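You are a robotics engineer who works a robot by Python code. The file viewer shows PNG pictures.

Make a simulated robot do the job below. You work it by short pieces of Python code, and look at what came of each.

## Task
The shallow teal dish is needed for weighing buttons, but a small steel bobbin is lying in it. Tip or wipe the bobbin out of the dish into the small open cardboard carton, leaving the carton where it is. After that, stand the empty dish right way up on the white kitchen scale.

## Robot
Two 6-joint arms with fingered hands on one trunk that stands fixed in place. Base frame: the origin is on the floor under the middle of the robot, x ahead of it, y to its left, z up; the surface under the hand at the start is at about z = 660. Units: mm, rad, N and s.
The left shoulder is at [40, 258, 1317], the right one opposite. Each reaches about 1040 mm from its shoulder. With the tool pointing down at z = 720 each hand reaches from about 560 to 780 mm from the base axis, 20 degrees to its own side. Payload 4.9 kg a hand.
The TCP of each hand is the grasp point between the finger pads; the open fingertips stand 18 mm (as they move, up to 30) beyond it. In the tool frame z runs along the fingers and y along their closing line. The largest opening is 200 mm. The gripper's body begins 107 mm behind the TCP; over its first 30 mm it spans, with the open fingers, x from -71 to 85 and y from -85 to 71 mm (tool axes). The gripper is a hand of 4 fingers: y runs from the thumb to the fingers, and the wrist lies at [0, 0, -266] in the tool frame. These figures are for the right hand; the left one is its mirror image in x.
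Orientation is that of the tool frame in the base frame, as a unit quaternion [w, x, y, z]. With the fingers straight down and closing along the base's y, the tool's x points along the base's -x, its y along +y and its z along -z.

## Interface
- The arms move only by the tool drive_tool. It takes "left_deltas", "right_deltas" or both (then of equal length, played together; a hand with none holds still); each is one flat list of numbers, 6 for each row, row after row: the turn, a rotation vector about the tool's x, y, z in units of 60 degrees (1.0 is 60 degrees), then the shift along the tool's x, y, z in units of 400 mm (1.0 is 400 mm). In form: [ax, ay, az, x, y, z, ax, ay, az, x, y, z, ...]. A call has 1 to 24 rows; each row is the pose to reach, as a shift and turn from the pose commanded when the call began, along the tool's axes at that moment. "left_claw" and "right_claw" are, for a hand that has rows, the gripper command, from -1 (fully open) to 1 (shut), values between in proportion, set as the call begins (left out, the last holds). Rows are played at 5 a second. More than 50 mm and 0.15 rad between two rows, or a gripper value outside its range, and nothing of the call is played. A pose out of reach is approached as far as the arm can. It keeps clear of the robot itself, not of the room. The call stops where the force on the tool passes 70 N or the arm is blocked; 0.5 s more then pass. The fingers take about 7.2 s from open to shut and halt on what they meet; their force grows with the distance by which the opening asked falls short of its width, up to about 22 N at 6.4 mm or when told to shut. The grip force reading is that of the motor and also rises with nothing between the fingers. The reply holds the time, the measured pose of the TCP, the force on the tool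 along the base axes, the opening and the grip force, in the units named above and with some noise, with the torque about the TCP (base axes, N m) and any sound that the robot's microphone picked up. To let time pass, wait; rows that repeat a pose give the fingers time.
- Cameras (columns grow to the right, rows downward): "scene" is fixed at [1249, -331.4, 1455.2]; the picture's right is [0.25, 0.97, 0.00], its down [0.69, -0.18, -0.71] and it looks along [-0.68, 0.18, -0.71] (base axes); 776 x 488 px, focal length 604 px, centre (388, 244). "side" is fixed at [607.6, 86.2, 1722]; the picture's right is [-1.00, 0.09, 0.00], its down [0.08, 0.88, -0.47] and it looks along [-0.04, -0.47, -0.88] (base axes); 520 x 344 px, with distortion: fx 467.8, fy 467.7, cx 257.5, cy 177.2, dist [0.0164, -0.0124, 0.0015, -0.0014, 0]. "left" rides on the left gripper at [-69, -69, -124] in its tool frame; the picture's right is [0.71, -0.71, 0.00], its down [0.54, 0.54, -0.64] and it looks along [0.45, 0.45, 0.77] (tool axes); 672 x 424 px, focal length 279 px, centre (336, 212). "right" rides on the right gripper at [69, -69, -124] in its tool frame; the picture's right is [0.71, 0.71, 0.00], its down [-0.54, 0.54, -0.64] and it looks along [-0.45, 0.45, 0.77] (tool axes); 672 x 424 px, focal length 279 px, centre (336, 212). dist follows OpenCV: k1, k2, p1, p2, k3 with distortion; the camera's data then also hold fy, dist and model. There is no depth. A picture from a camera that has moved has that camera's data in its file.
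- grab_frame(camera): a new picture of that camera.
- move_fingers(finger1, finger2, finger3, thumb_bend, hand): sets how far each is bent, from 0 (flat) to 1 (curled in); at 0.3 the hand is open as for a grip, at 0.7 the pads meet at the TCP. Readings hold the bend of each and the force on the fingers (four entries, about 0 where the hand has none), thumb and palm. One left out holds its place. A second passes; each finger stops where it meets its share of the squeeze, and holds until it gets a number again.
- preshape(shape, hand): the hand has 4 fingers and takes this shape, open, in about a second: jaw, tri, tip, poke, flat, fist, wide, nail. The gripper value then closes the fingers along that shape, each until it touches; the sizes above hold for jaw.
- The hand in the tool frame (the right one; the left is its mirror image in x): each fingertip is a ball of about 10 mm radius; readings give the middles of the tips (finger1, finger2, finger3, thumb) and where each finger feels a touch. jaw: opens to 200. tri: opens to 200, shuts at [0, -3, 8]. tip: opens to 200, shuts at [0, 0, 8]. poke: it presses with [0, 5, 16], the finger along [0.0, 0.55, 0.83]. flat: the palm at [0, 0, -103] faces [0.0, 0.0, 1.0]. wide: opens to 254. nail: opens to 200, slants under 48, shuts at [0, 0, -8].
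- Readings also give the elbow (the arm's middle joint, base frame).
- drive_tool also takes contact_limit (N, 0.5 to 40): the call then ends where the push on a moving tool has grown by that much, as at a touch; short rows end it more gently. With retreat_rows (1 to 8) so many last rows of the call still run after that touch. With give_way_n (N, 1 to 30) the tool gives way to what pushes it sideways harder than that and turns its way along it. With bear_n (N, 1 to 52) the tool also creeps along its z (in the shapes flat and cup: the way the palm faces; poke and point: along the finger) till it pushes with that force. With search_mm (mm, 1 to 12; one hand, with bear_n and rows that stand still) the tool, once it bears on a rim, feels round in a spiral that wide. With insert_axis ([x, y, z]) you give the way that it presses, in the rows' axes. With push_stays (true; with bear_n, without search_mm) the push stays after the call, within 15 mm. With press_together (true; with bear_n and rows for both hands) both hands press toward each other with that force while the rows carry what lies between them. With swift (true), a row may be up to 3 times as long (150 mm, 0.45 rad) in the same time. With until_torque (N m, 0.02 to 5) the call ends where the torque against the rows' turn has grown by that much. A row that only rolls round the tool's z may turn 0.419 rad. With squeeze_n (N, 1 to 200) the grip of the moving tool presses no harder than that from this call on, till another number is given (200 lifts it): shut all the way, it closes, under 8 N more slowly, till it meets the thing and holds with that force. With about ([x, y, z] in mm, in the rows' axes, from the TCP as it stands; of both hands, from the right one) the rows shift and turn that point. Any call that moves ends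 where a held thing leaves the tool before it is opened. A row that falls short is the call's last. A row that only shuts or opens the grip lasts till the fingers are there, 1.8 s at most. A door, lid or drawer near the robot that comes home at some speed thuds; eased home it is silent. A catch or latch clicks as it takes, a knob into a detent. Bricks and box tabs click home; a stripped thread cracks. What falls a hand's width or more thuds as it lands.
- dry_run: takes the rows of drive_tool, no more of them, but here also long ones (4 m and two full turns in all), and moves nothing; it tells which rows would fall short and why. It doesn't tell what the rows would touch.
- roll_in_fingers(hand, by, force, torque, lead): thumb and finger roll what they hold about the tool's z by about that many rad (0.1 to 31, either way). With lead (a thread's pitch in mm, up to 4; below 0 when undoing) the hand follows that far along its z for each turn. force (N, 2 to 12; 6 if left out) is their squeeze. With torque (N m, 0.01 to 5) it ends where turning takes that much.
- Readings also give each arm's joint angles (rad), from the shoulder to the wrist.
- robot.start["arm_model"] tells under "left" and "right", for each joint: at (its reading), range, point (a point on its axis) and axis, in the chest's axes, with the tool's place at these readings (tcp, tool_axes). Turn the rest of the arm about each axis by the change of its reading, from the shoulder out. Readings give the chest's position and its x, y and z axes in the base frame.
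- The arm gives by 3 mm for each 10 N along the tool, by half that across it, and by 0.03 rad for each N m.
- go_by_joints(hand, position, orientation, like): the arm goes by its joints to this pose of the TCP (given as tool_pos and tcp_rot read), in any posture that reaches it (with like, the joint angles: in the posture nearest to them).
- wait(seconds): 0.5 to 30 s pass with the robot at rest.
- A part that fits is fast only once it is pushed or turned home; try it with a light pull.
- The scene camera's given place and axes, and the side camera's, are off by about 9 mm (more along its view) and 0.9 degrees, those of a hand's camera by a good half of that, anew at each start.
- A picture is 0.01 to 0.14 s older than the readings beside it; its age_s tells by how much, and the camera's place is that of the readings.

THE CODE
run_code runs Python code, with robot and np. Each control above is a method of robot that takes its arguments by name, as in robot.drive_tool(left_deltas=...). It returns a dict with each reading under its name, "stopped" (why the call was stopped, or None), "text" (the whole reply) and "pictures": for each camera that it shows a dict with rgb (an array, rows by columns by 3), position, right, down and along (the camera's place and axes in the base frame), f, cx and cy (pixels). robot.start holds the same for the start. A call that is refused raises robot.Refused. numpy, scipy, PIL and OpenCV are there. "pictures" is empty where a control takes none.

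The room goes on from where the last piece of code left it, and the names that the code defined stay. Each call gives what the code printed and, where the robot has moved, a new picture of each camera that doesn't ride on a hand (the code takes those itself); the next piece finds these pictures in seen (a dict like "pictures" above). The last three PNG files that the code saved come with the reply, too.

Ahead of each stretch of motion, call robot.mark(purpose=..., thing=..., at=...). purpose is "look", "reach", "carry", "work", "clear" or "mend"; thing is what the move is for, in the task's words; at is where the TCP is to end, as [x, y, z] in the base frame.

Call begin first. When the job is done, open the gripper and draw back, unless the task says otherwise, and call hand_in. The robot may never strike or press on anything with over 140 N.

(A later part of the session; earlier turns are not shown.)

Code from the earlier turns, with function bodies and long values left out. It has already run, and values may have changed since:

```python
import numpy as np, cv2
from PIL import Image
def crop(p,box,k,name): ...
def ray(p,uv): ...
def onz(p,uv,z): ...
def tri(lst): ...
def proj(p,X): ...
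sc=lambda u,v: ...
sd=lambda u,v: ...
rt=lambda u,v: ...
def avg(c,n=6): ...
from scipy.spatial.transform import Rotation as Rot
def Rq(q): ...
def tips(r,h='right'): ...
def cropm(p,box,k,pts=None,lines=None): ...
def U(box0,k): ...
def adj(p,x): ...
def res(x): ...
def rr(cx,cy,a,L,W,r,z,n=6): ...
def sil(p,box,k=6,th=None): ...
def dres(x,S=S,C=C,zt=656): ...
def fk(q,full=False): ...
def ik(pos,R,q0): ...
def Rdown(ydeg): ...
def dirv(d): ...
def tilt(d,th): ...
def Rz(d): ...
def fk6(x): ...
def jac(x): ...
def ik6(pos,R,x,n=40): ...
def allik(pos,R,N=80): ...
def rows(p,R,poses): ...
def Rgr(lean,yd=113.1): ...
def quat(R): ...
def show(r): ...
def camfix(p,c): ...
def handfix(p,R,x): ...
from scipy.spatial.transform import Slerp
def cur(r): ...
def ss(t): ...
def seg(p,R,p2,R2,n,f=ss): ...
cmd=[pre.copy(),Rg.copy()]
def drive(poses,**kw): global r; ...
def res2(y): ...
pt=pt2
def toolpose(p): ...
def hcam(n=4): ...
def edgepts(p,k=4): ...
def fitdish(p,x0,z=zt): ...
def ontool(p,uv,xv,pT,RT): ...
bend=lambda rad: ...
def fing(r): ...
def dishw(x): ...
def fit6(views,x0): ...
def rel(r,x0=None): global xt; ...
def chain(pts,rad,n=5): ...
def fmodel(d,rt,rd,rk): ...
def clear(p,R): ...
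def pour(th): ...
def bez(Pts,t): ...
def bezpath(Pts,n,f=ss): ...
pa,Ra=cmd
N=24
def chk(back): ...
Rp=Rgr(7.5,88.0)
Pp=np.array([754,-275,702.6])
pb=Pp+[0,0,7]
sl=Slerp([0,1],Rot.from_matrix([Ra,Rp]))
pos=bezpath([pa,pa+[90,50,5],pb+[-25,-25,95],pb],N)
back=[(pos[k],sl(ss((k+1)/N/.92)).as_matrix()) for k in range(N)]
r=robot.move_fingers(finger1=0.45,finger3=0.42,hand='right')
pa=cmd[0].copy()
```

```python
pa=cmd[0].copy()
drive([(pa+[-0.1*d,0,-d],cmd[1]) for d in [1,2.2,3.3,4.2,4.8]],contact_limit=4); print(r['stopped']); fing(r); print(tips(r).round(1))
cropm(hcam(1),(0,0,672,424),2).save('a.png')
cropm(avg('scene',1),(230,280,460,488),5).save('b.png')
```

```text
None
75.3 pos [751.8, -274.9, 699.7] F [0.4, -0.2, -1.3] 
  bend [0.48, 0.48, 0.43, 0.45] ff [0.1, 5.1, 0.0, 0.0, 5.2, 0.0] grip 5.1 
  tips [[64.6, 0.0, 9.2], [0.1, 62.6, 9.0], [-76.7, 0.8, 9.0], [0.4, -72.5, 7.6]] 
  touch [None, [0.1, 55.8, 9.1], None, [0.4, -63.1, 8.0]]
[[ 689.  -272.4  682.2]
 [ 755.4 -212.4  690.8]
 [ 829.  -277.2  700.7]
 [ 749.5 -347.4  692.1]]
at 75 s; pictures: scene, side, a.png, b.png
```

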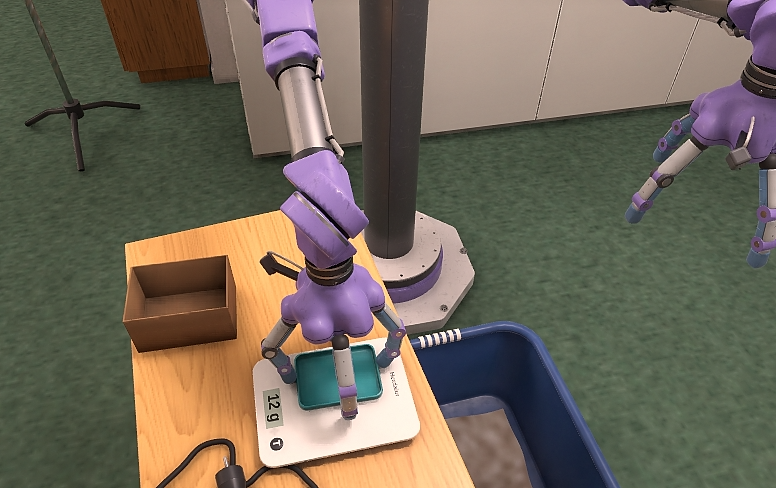

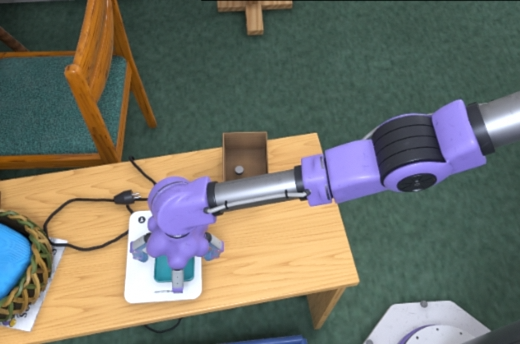

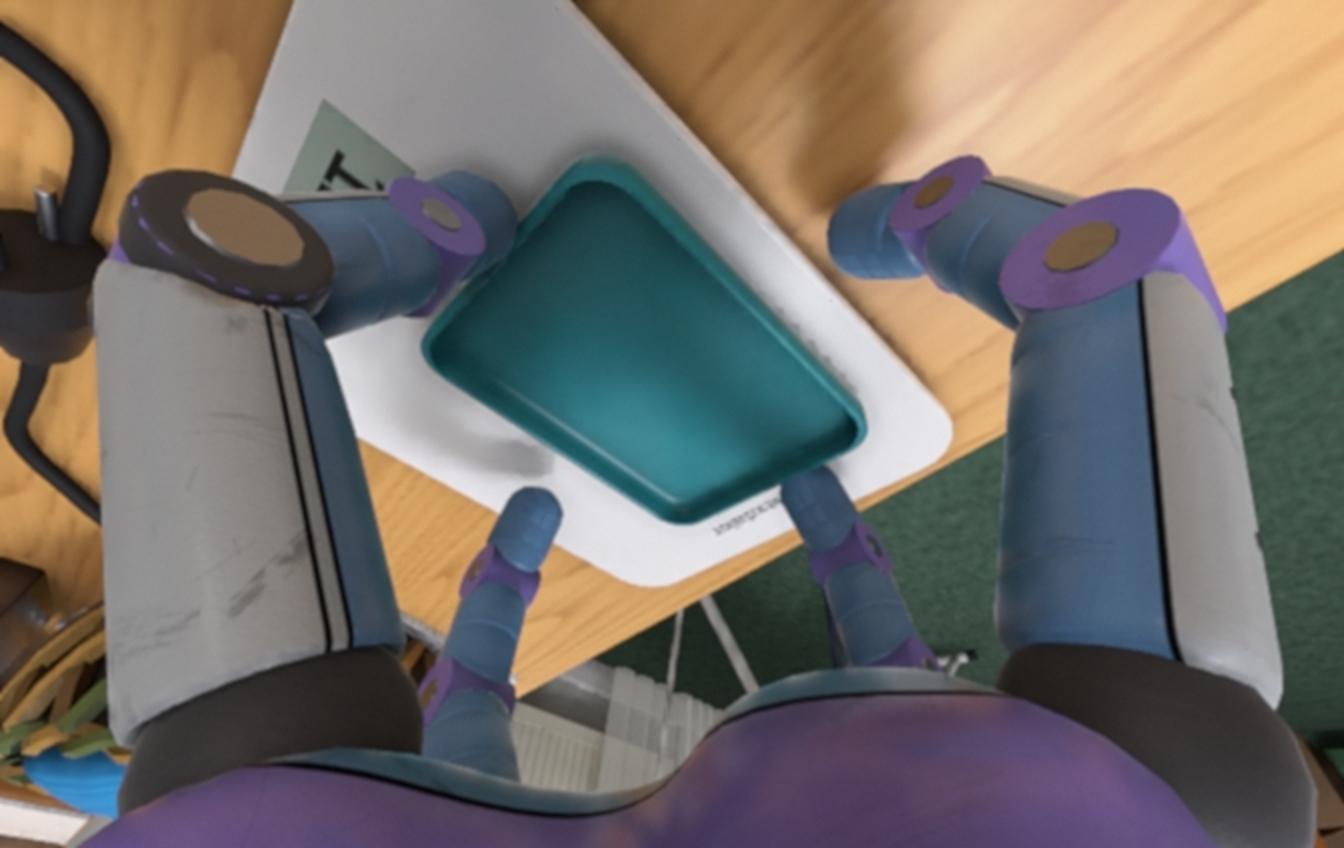

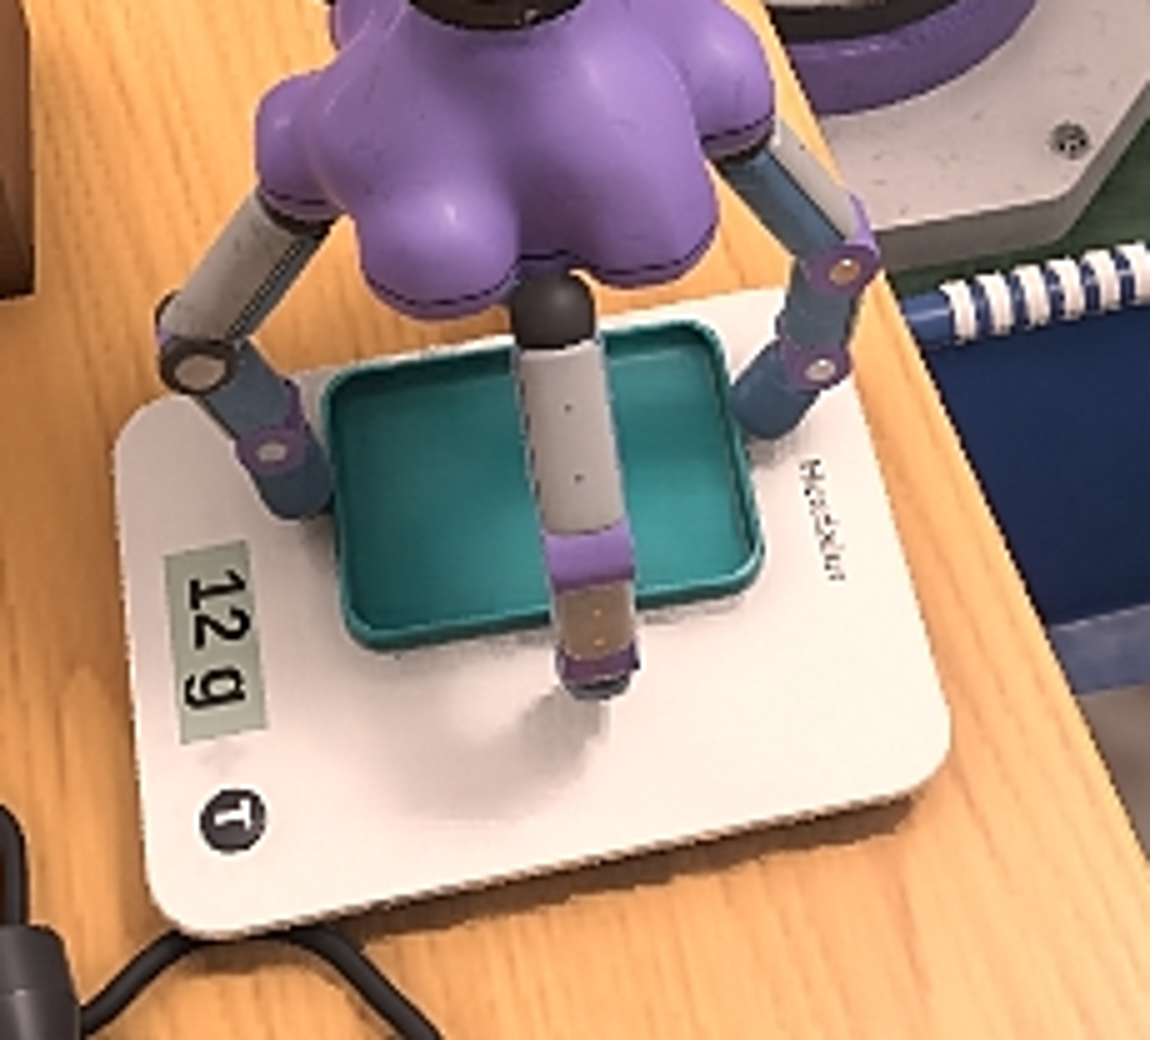

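```python
pa=cmd[0].copy()
drive([(pa+[0,0,-d],cmd[1]) for d in [1.2,2.0]]); print(r['stopped']); fing(r)
im1=cropm(avg('scene',1),(230,280,460,488),3)
robot.mark(purpose="clear",thing="teal dish on the scale",at=[640,-290,850])
r=robot.move_fingers(finger1=0.42,finger2=0.42,finger3=0.40,thumb_bend=0.40,hand='right'); fing(r); print(tips(r).round(1)); print([l for l in r['text'].split('\n') if 'heard' in l])
cropm(hcam(1),(0,0,672,424),2).save('a.png')
Image.fromarray(np.hstack([np.array(im1),np.array(cropm(avg('scene',1),(230,280,460,488),3))])).save('b.png')
```

```text
stopped in row 2 (right hand): the held thing left the tool; the commanded pose is now the measured one
76.8 pos [752.9, -275.8, 698.2] F [0.7, 0.0, 0.7] 
  bend [0.46, 0.49, 0.43, 0.45] ff [0.0, 7.0, 0.0, 0.0, 5.7, 0.0] grip 6.0 
  tips [[71.4, -0.3, 8.5], [0.1, 62.6, 9.0], [-76.7, 0.8, 9.0], [0.0, -72.1, 7.0]] 
  touch [None, [1.3, 57.0, 11.1], None, [-0.5, -64.3, 7.1]]
78.1 pos [752.9, -275.5, 698.1] F [-0.19, -0.69, 1.35] 
  bend [0.42, 0.42, 0.4, 0.42] ff [0.0, 0.2, 0.0, 0.0, 0.0, 0.0] grip 0.1 
  tips [[78.6, -0.1, 8.0], [0.1, 80.1, 9.4], [-84.5, -0.3, 8.7], [-0.2, -84.7, 7.1]] 
  touch None
[[ 676.  -272.5  680.1]
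 [ 757.2 -195.5  689.1]
 [ 837.7 -279.2  700.3]
 [ 750.6 -360.1  690.7]]
[]
at 78 s; pictures: scene, side, a.png, b.png
```

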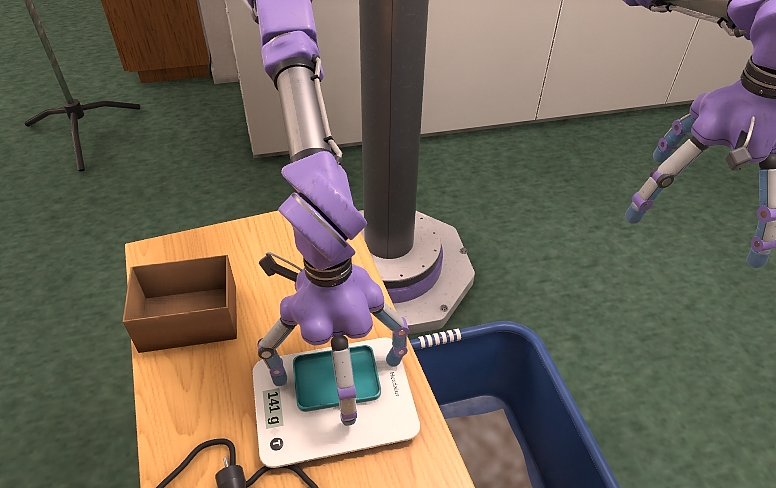

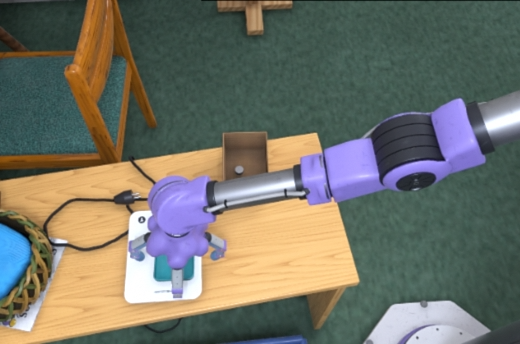

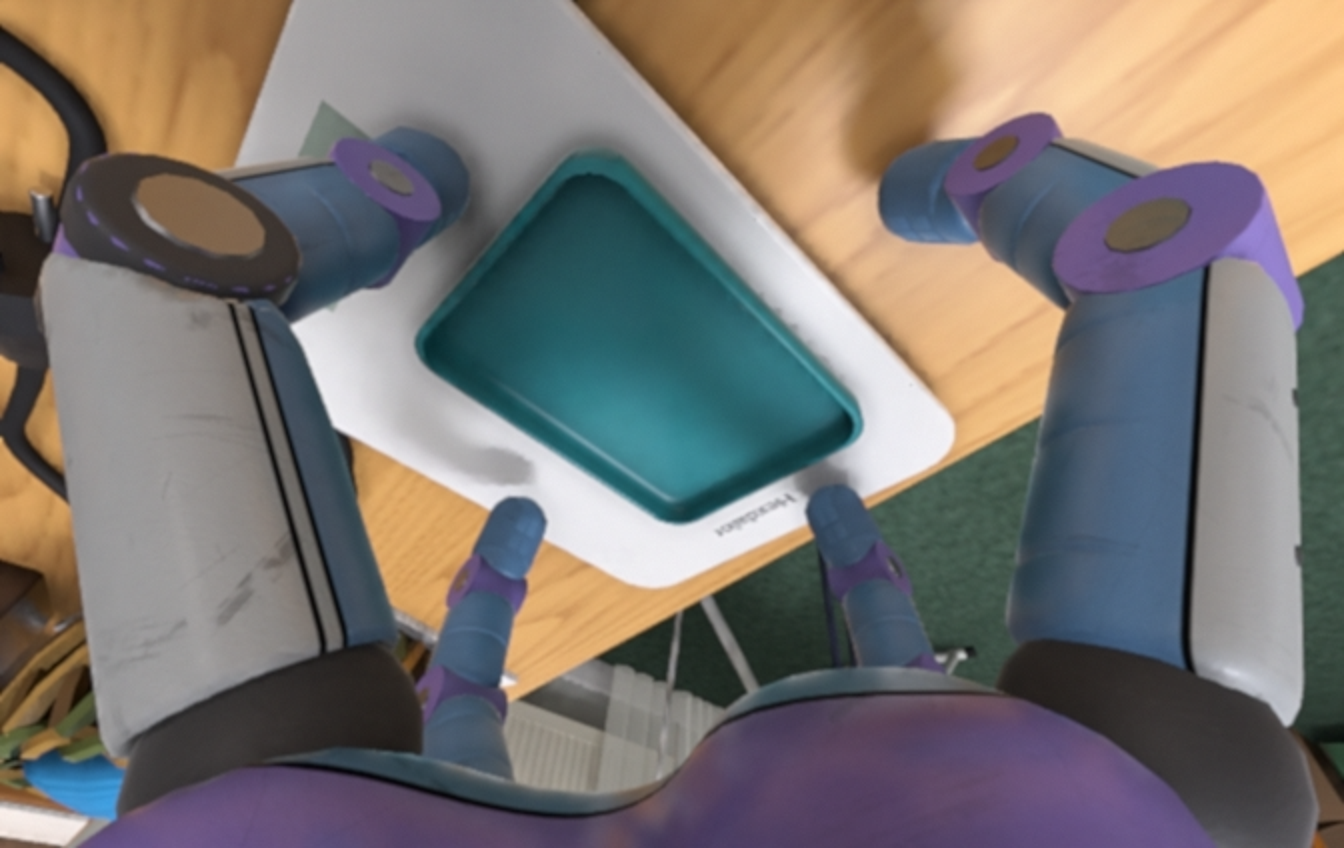

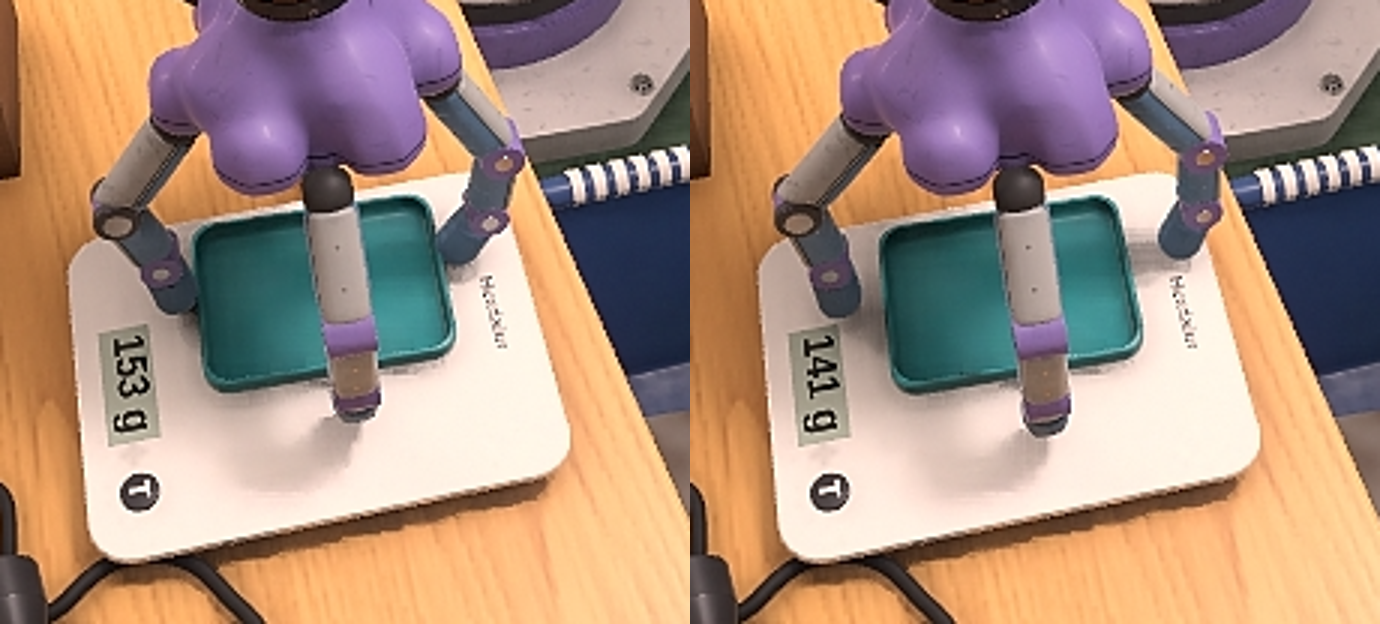

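```python
pa,Ra=cmd; pe=np.array([640,-290,850.])
ps=[(p,Ra) for p in bezpath([pa,pa+[-3,0,90],pe],11,lambda t:.25*t+.75*ss(t))]
print(robot.dry_run(right_deltas=rows(*cmd,ps))['text'])
drive(ps,right_claw=-1); show(r); print(tips(r).round(1))
Sf=camfix(avg('scene',3),'scene'); Df=camfix(avg('side',3),'side')
K=np.array([pt[k] for k in ['cA','cB','cC','cD','T','l1','l2','l3','l4']])
cropm(Sf,(100,230,460,488),4,K).save('a.png')
cropm(Df,(100,110,330,320),5,K).save('b.png')
cropm(hcam(1),(0,0,672,424),2).save('c.png')
```

```text
every row is in reach
right fingertips at the last pose, as now bent (base frame): [[563.0, -287.0, 832.0], [644.0, -210.0, 841.0], [725.0, -293.0, 853.0], [638.0, -375.0, 843.0]]
stopped: None
time: 80.7
right_tool_pos: [640.1, -291.5, 849.4]
right_tcp_rot: [0.066, 0.019, 0.998, 0.001]
right_wrist_force: [0.0, -0.5, -0.6]
right_torque: [-0.02, 0.02, -0.03]
right_opening: 199.3
right_finger_force: 0.0
right_shape: tip
right_bend: [0.0, 0.3, 0.0, 0.3]
right_finger forces: [0.0, 0.0, 0.0, 0.0, 0.1, 0.1]
right_fingertips: [[145.8, 0.4, -13.4], [0.1, 110.2, 7.6], [-145.2, -0.2, -12.1], [0.2, -109.8, 7.6]]
right_joint angles: [0.429, 0.075, 0.0, 1.531, 0.92, -2.309, -0.688]
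right_elbow: [224.3, -285.3, 992.8]
right joints allow a turn about the tool's z of: [3.665, -2.269]
[[ 493.9 -285.5  843.5]
 [ 645.2 -181.4  842.3]
 [ 782.3 -297.2  880.5]
 [ 636.8 -401.2  841.3]]
at 81 s; pictures: scene, side, a.png, b.png, c.png
```

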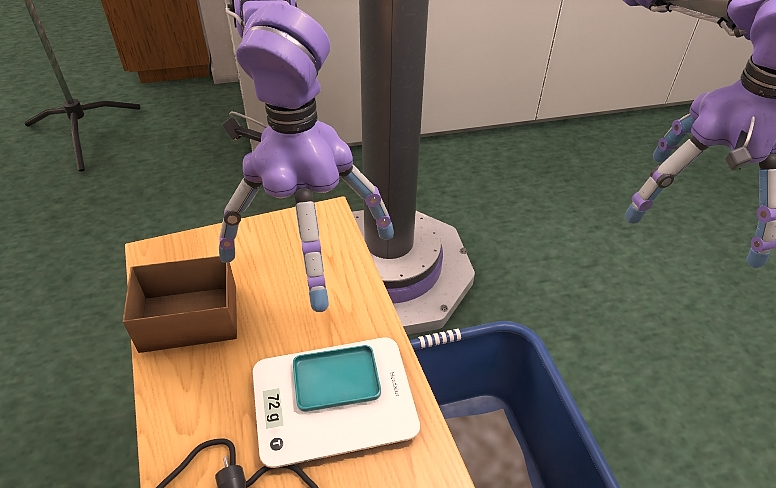

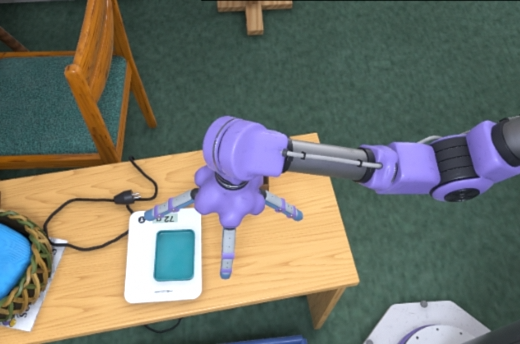

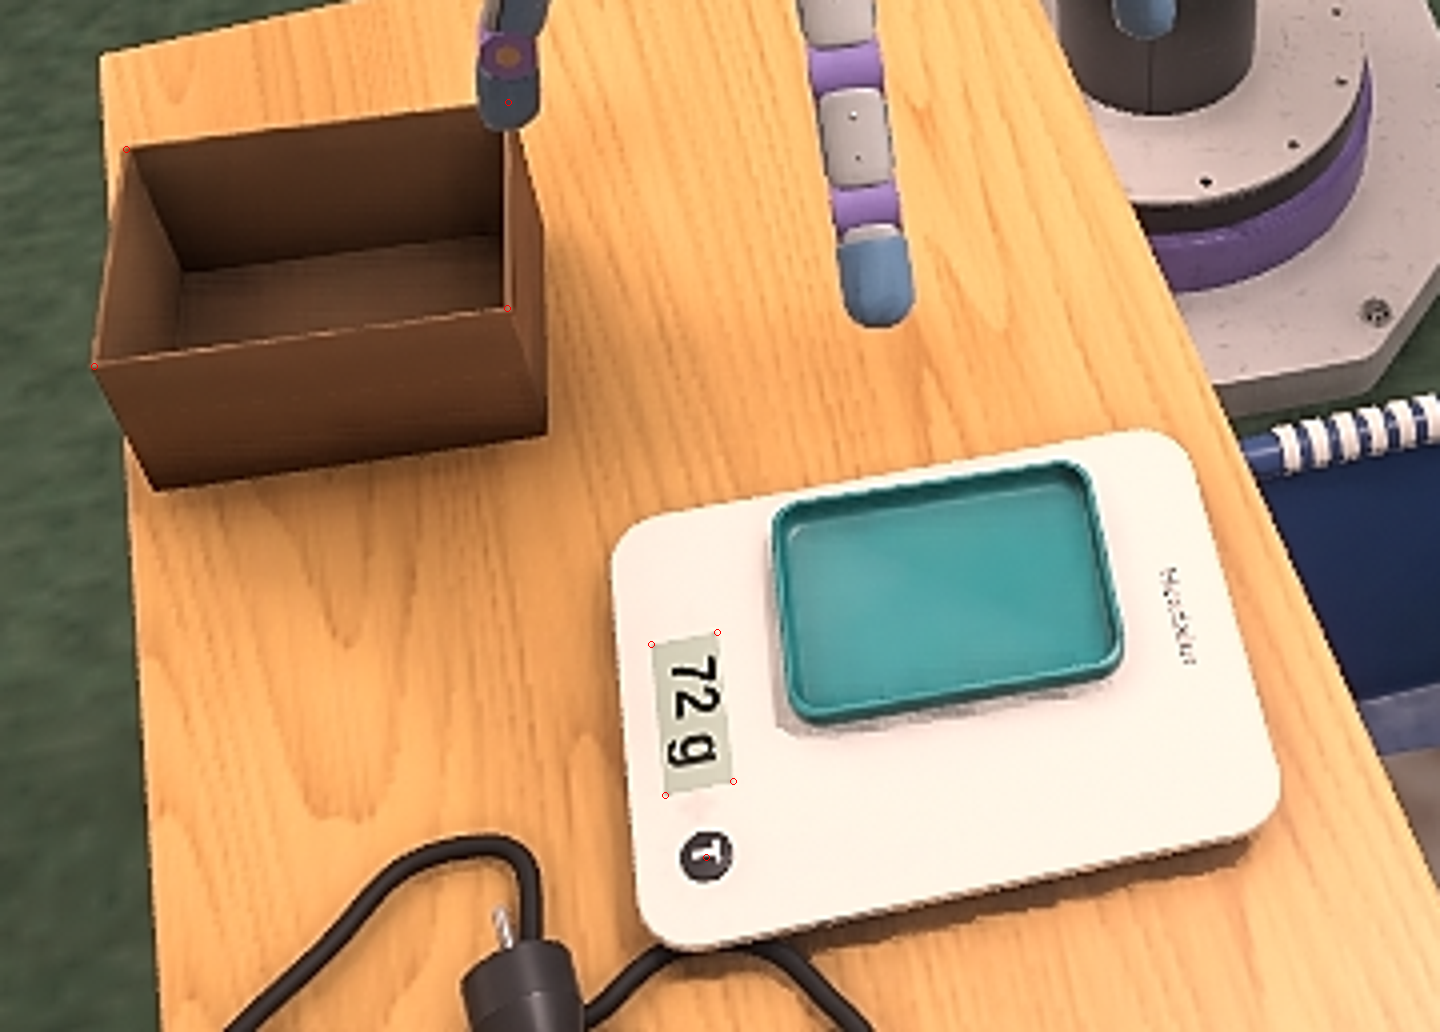

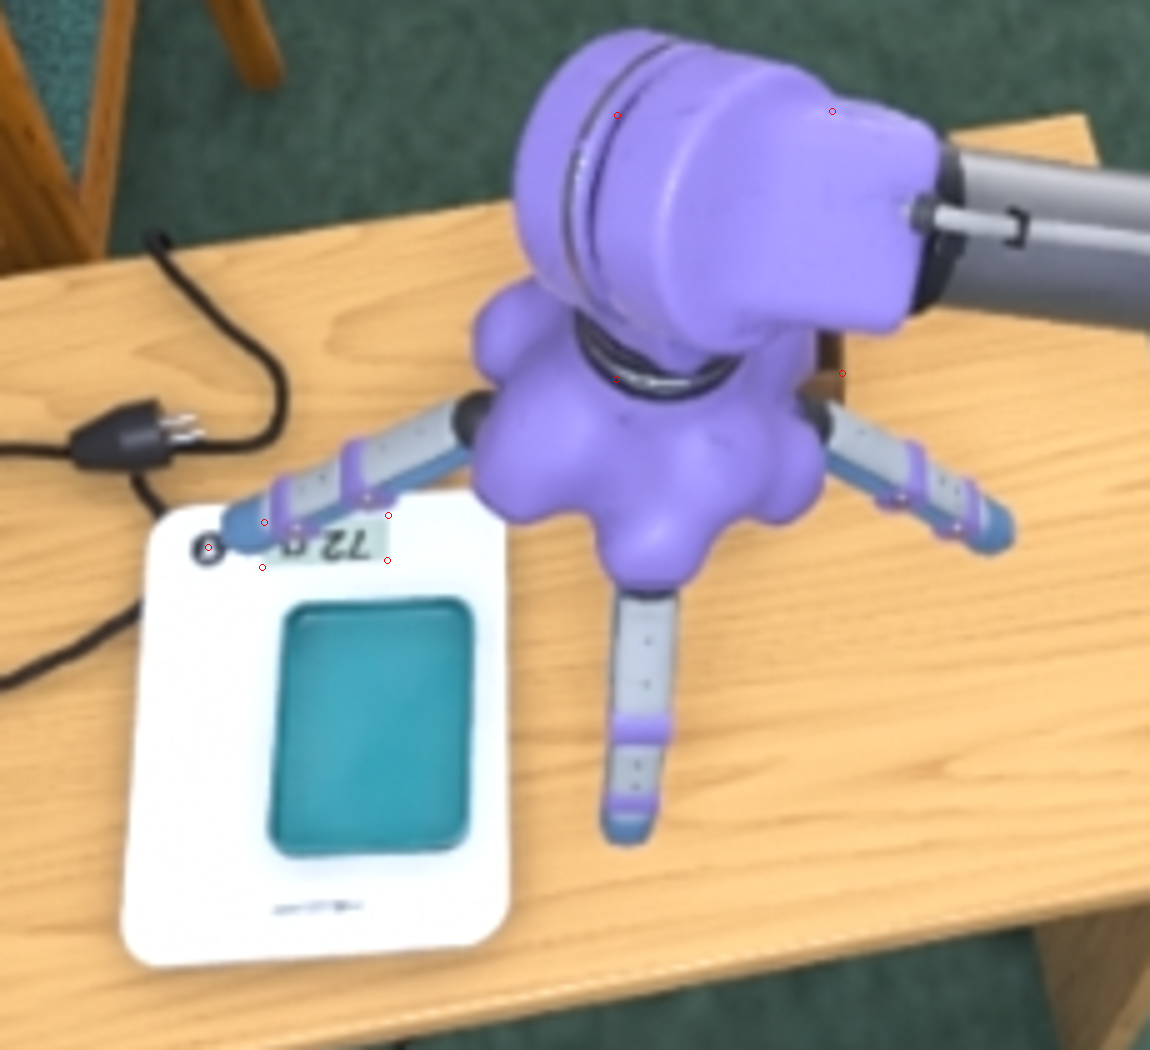

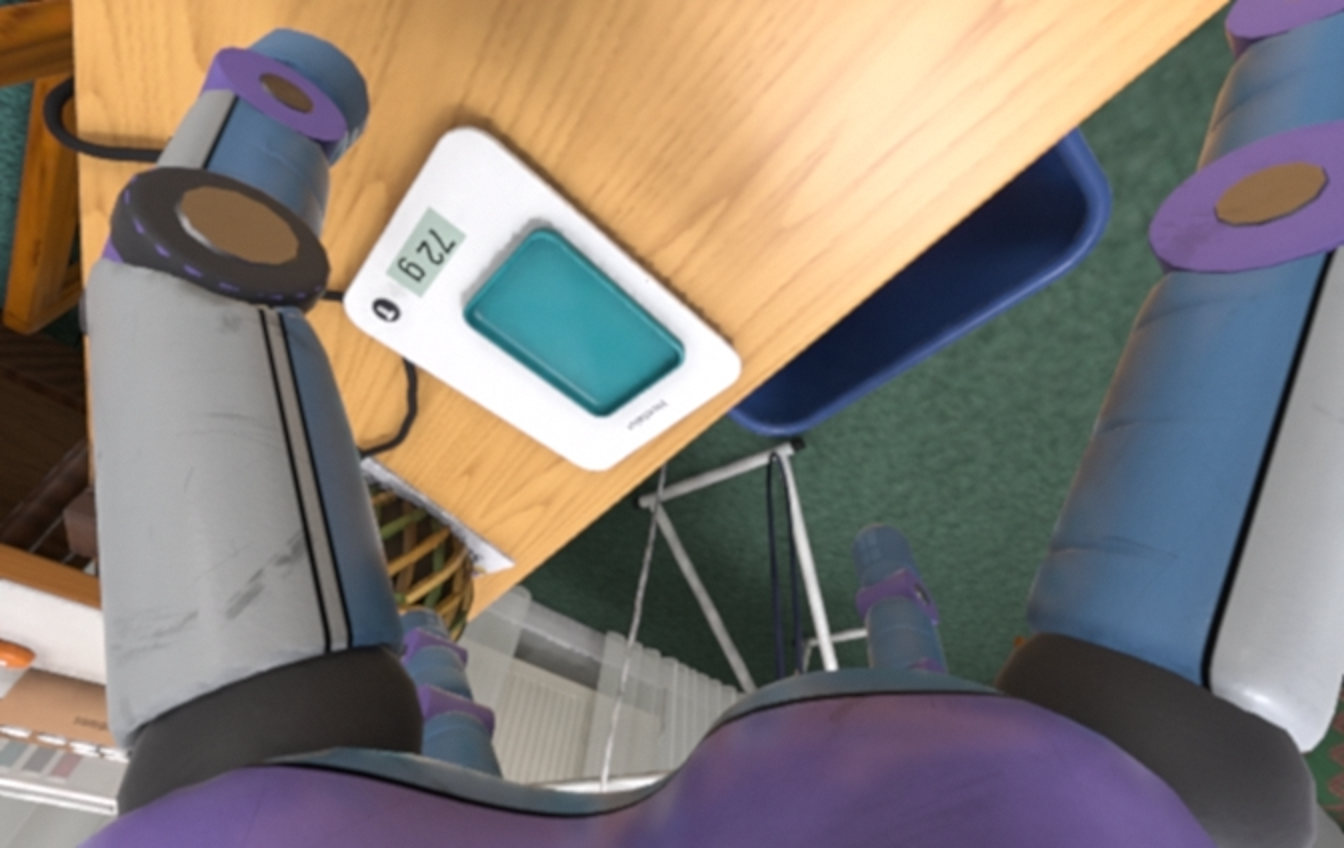

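Request:
hand_in()

```text
Handed in.
```

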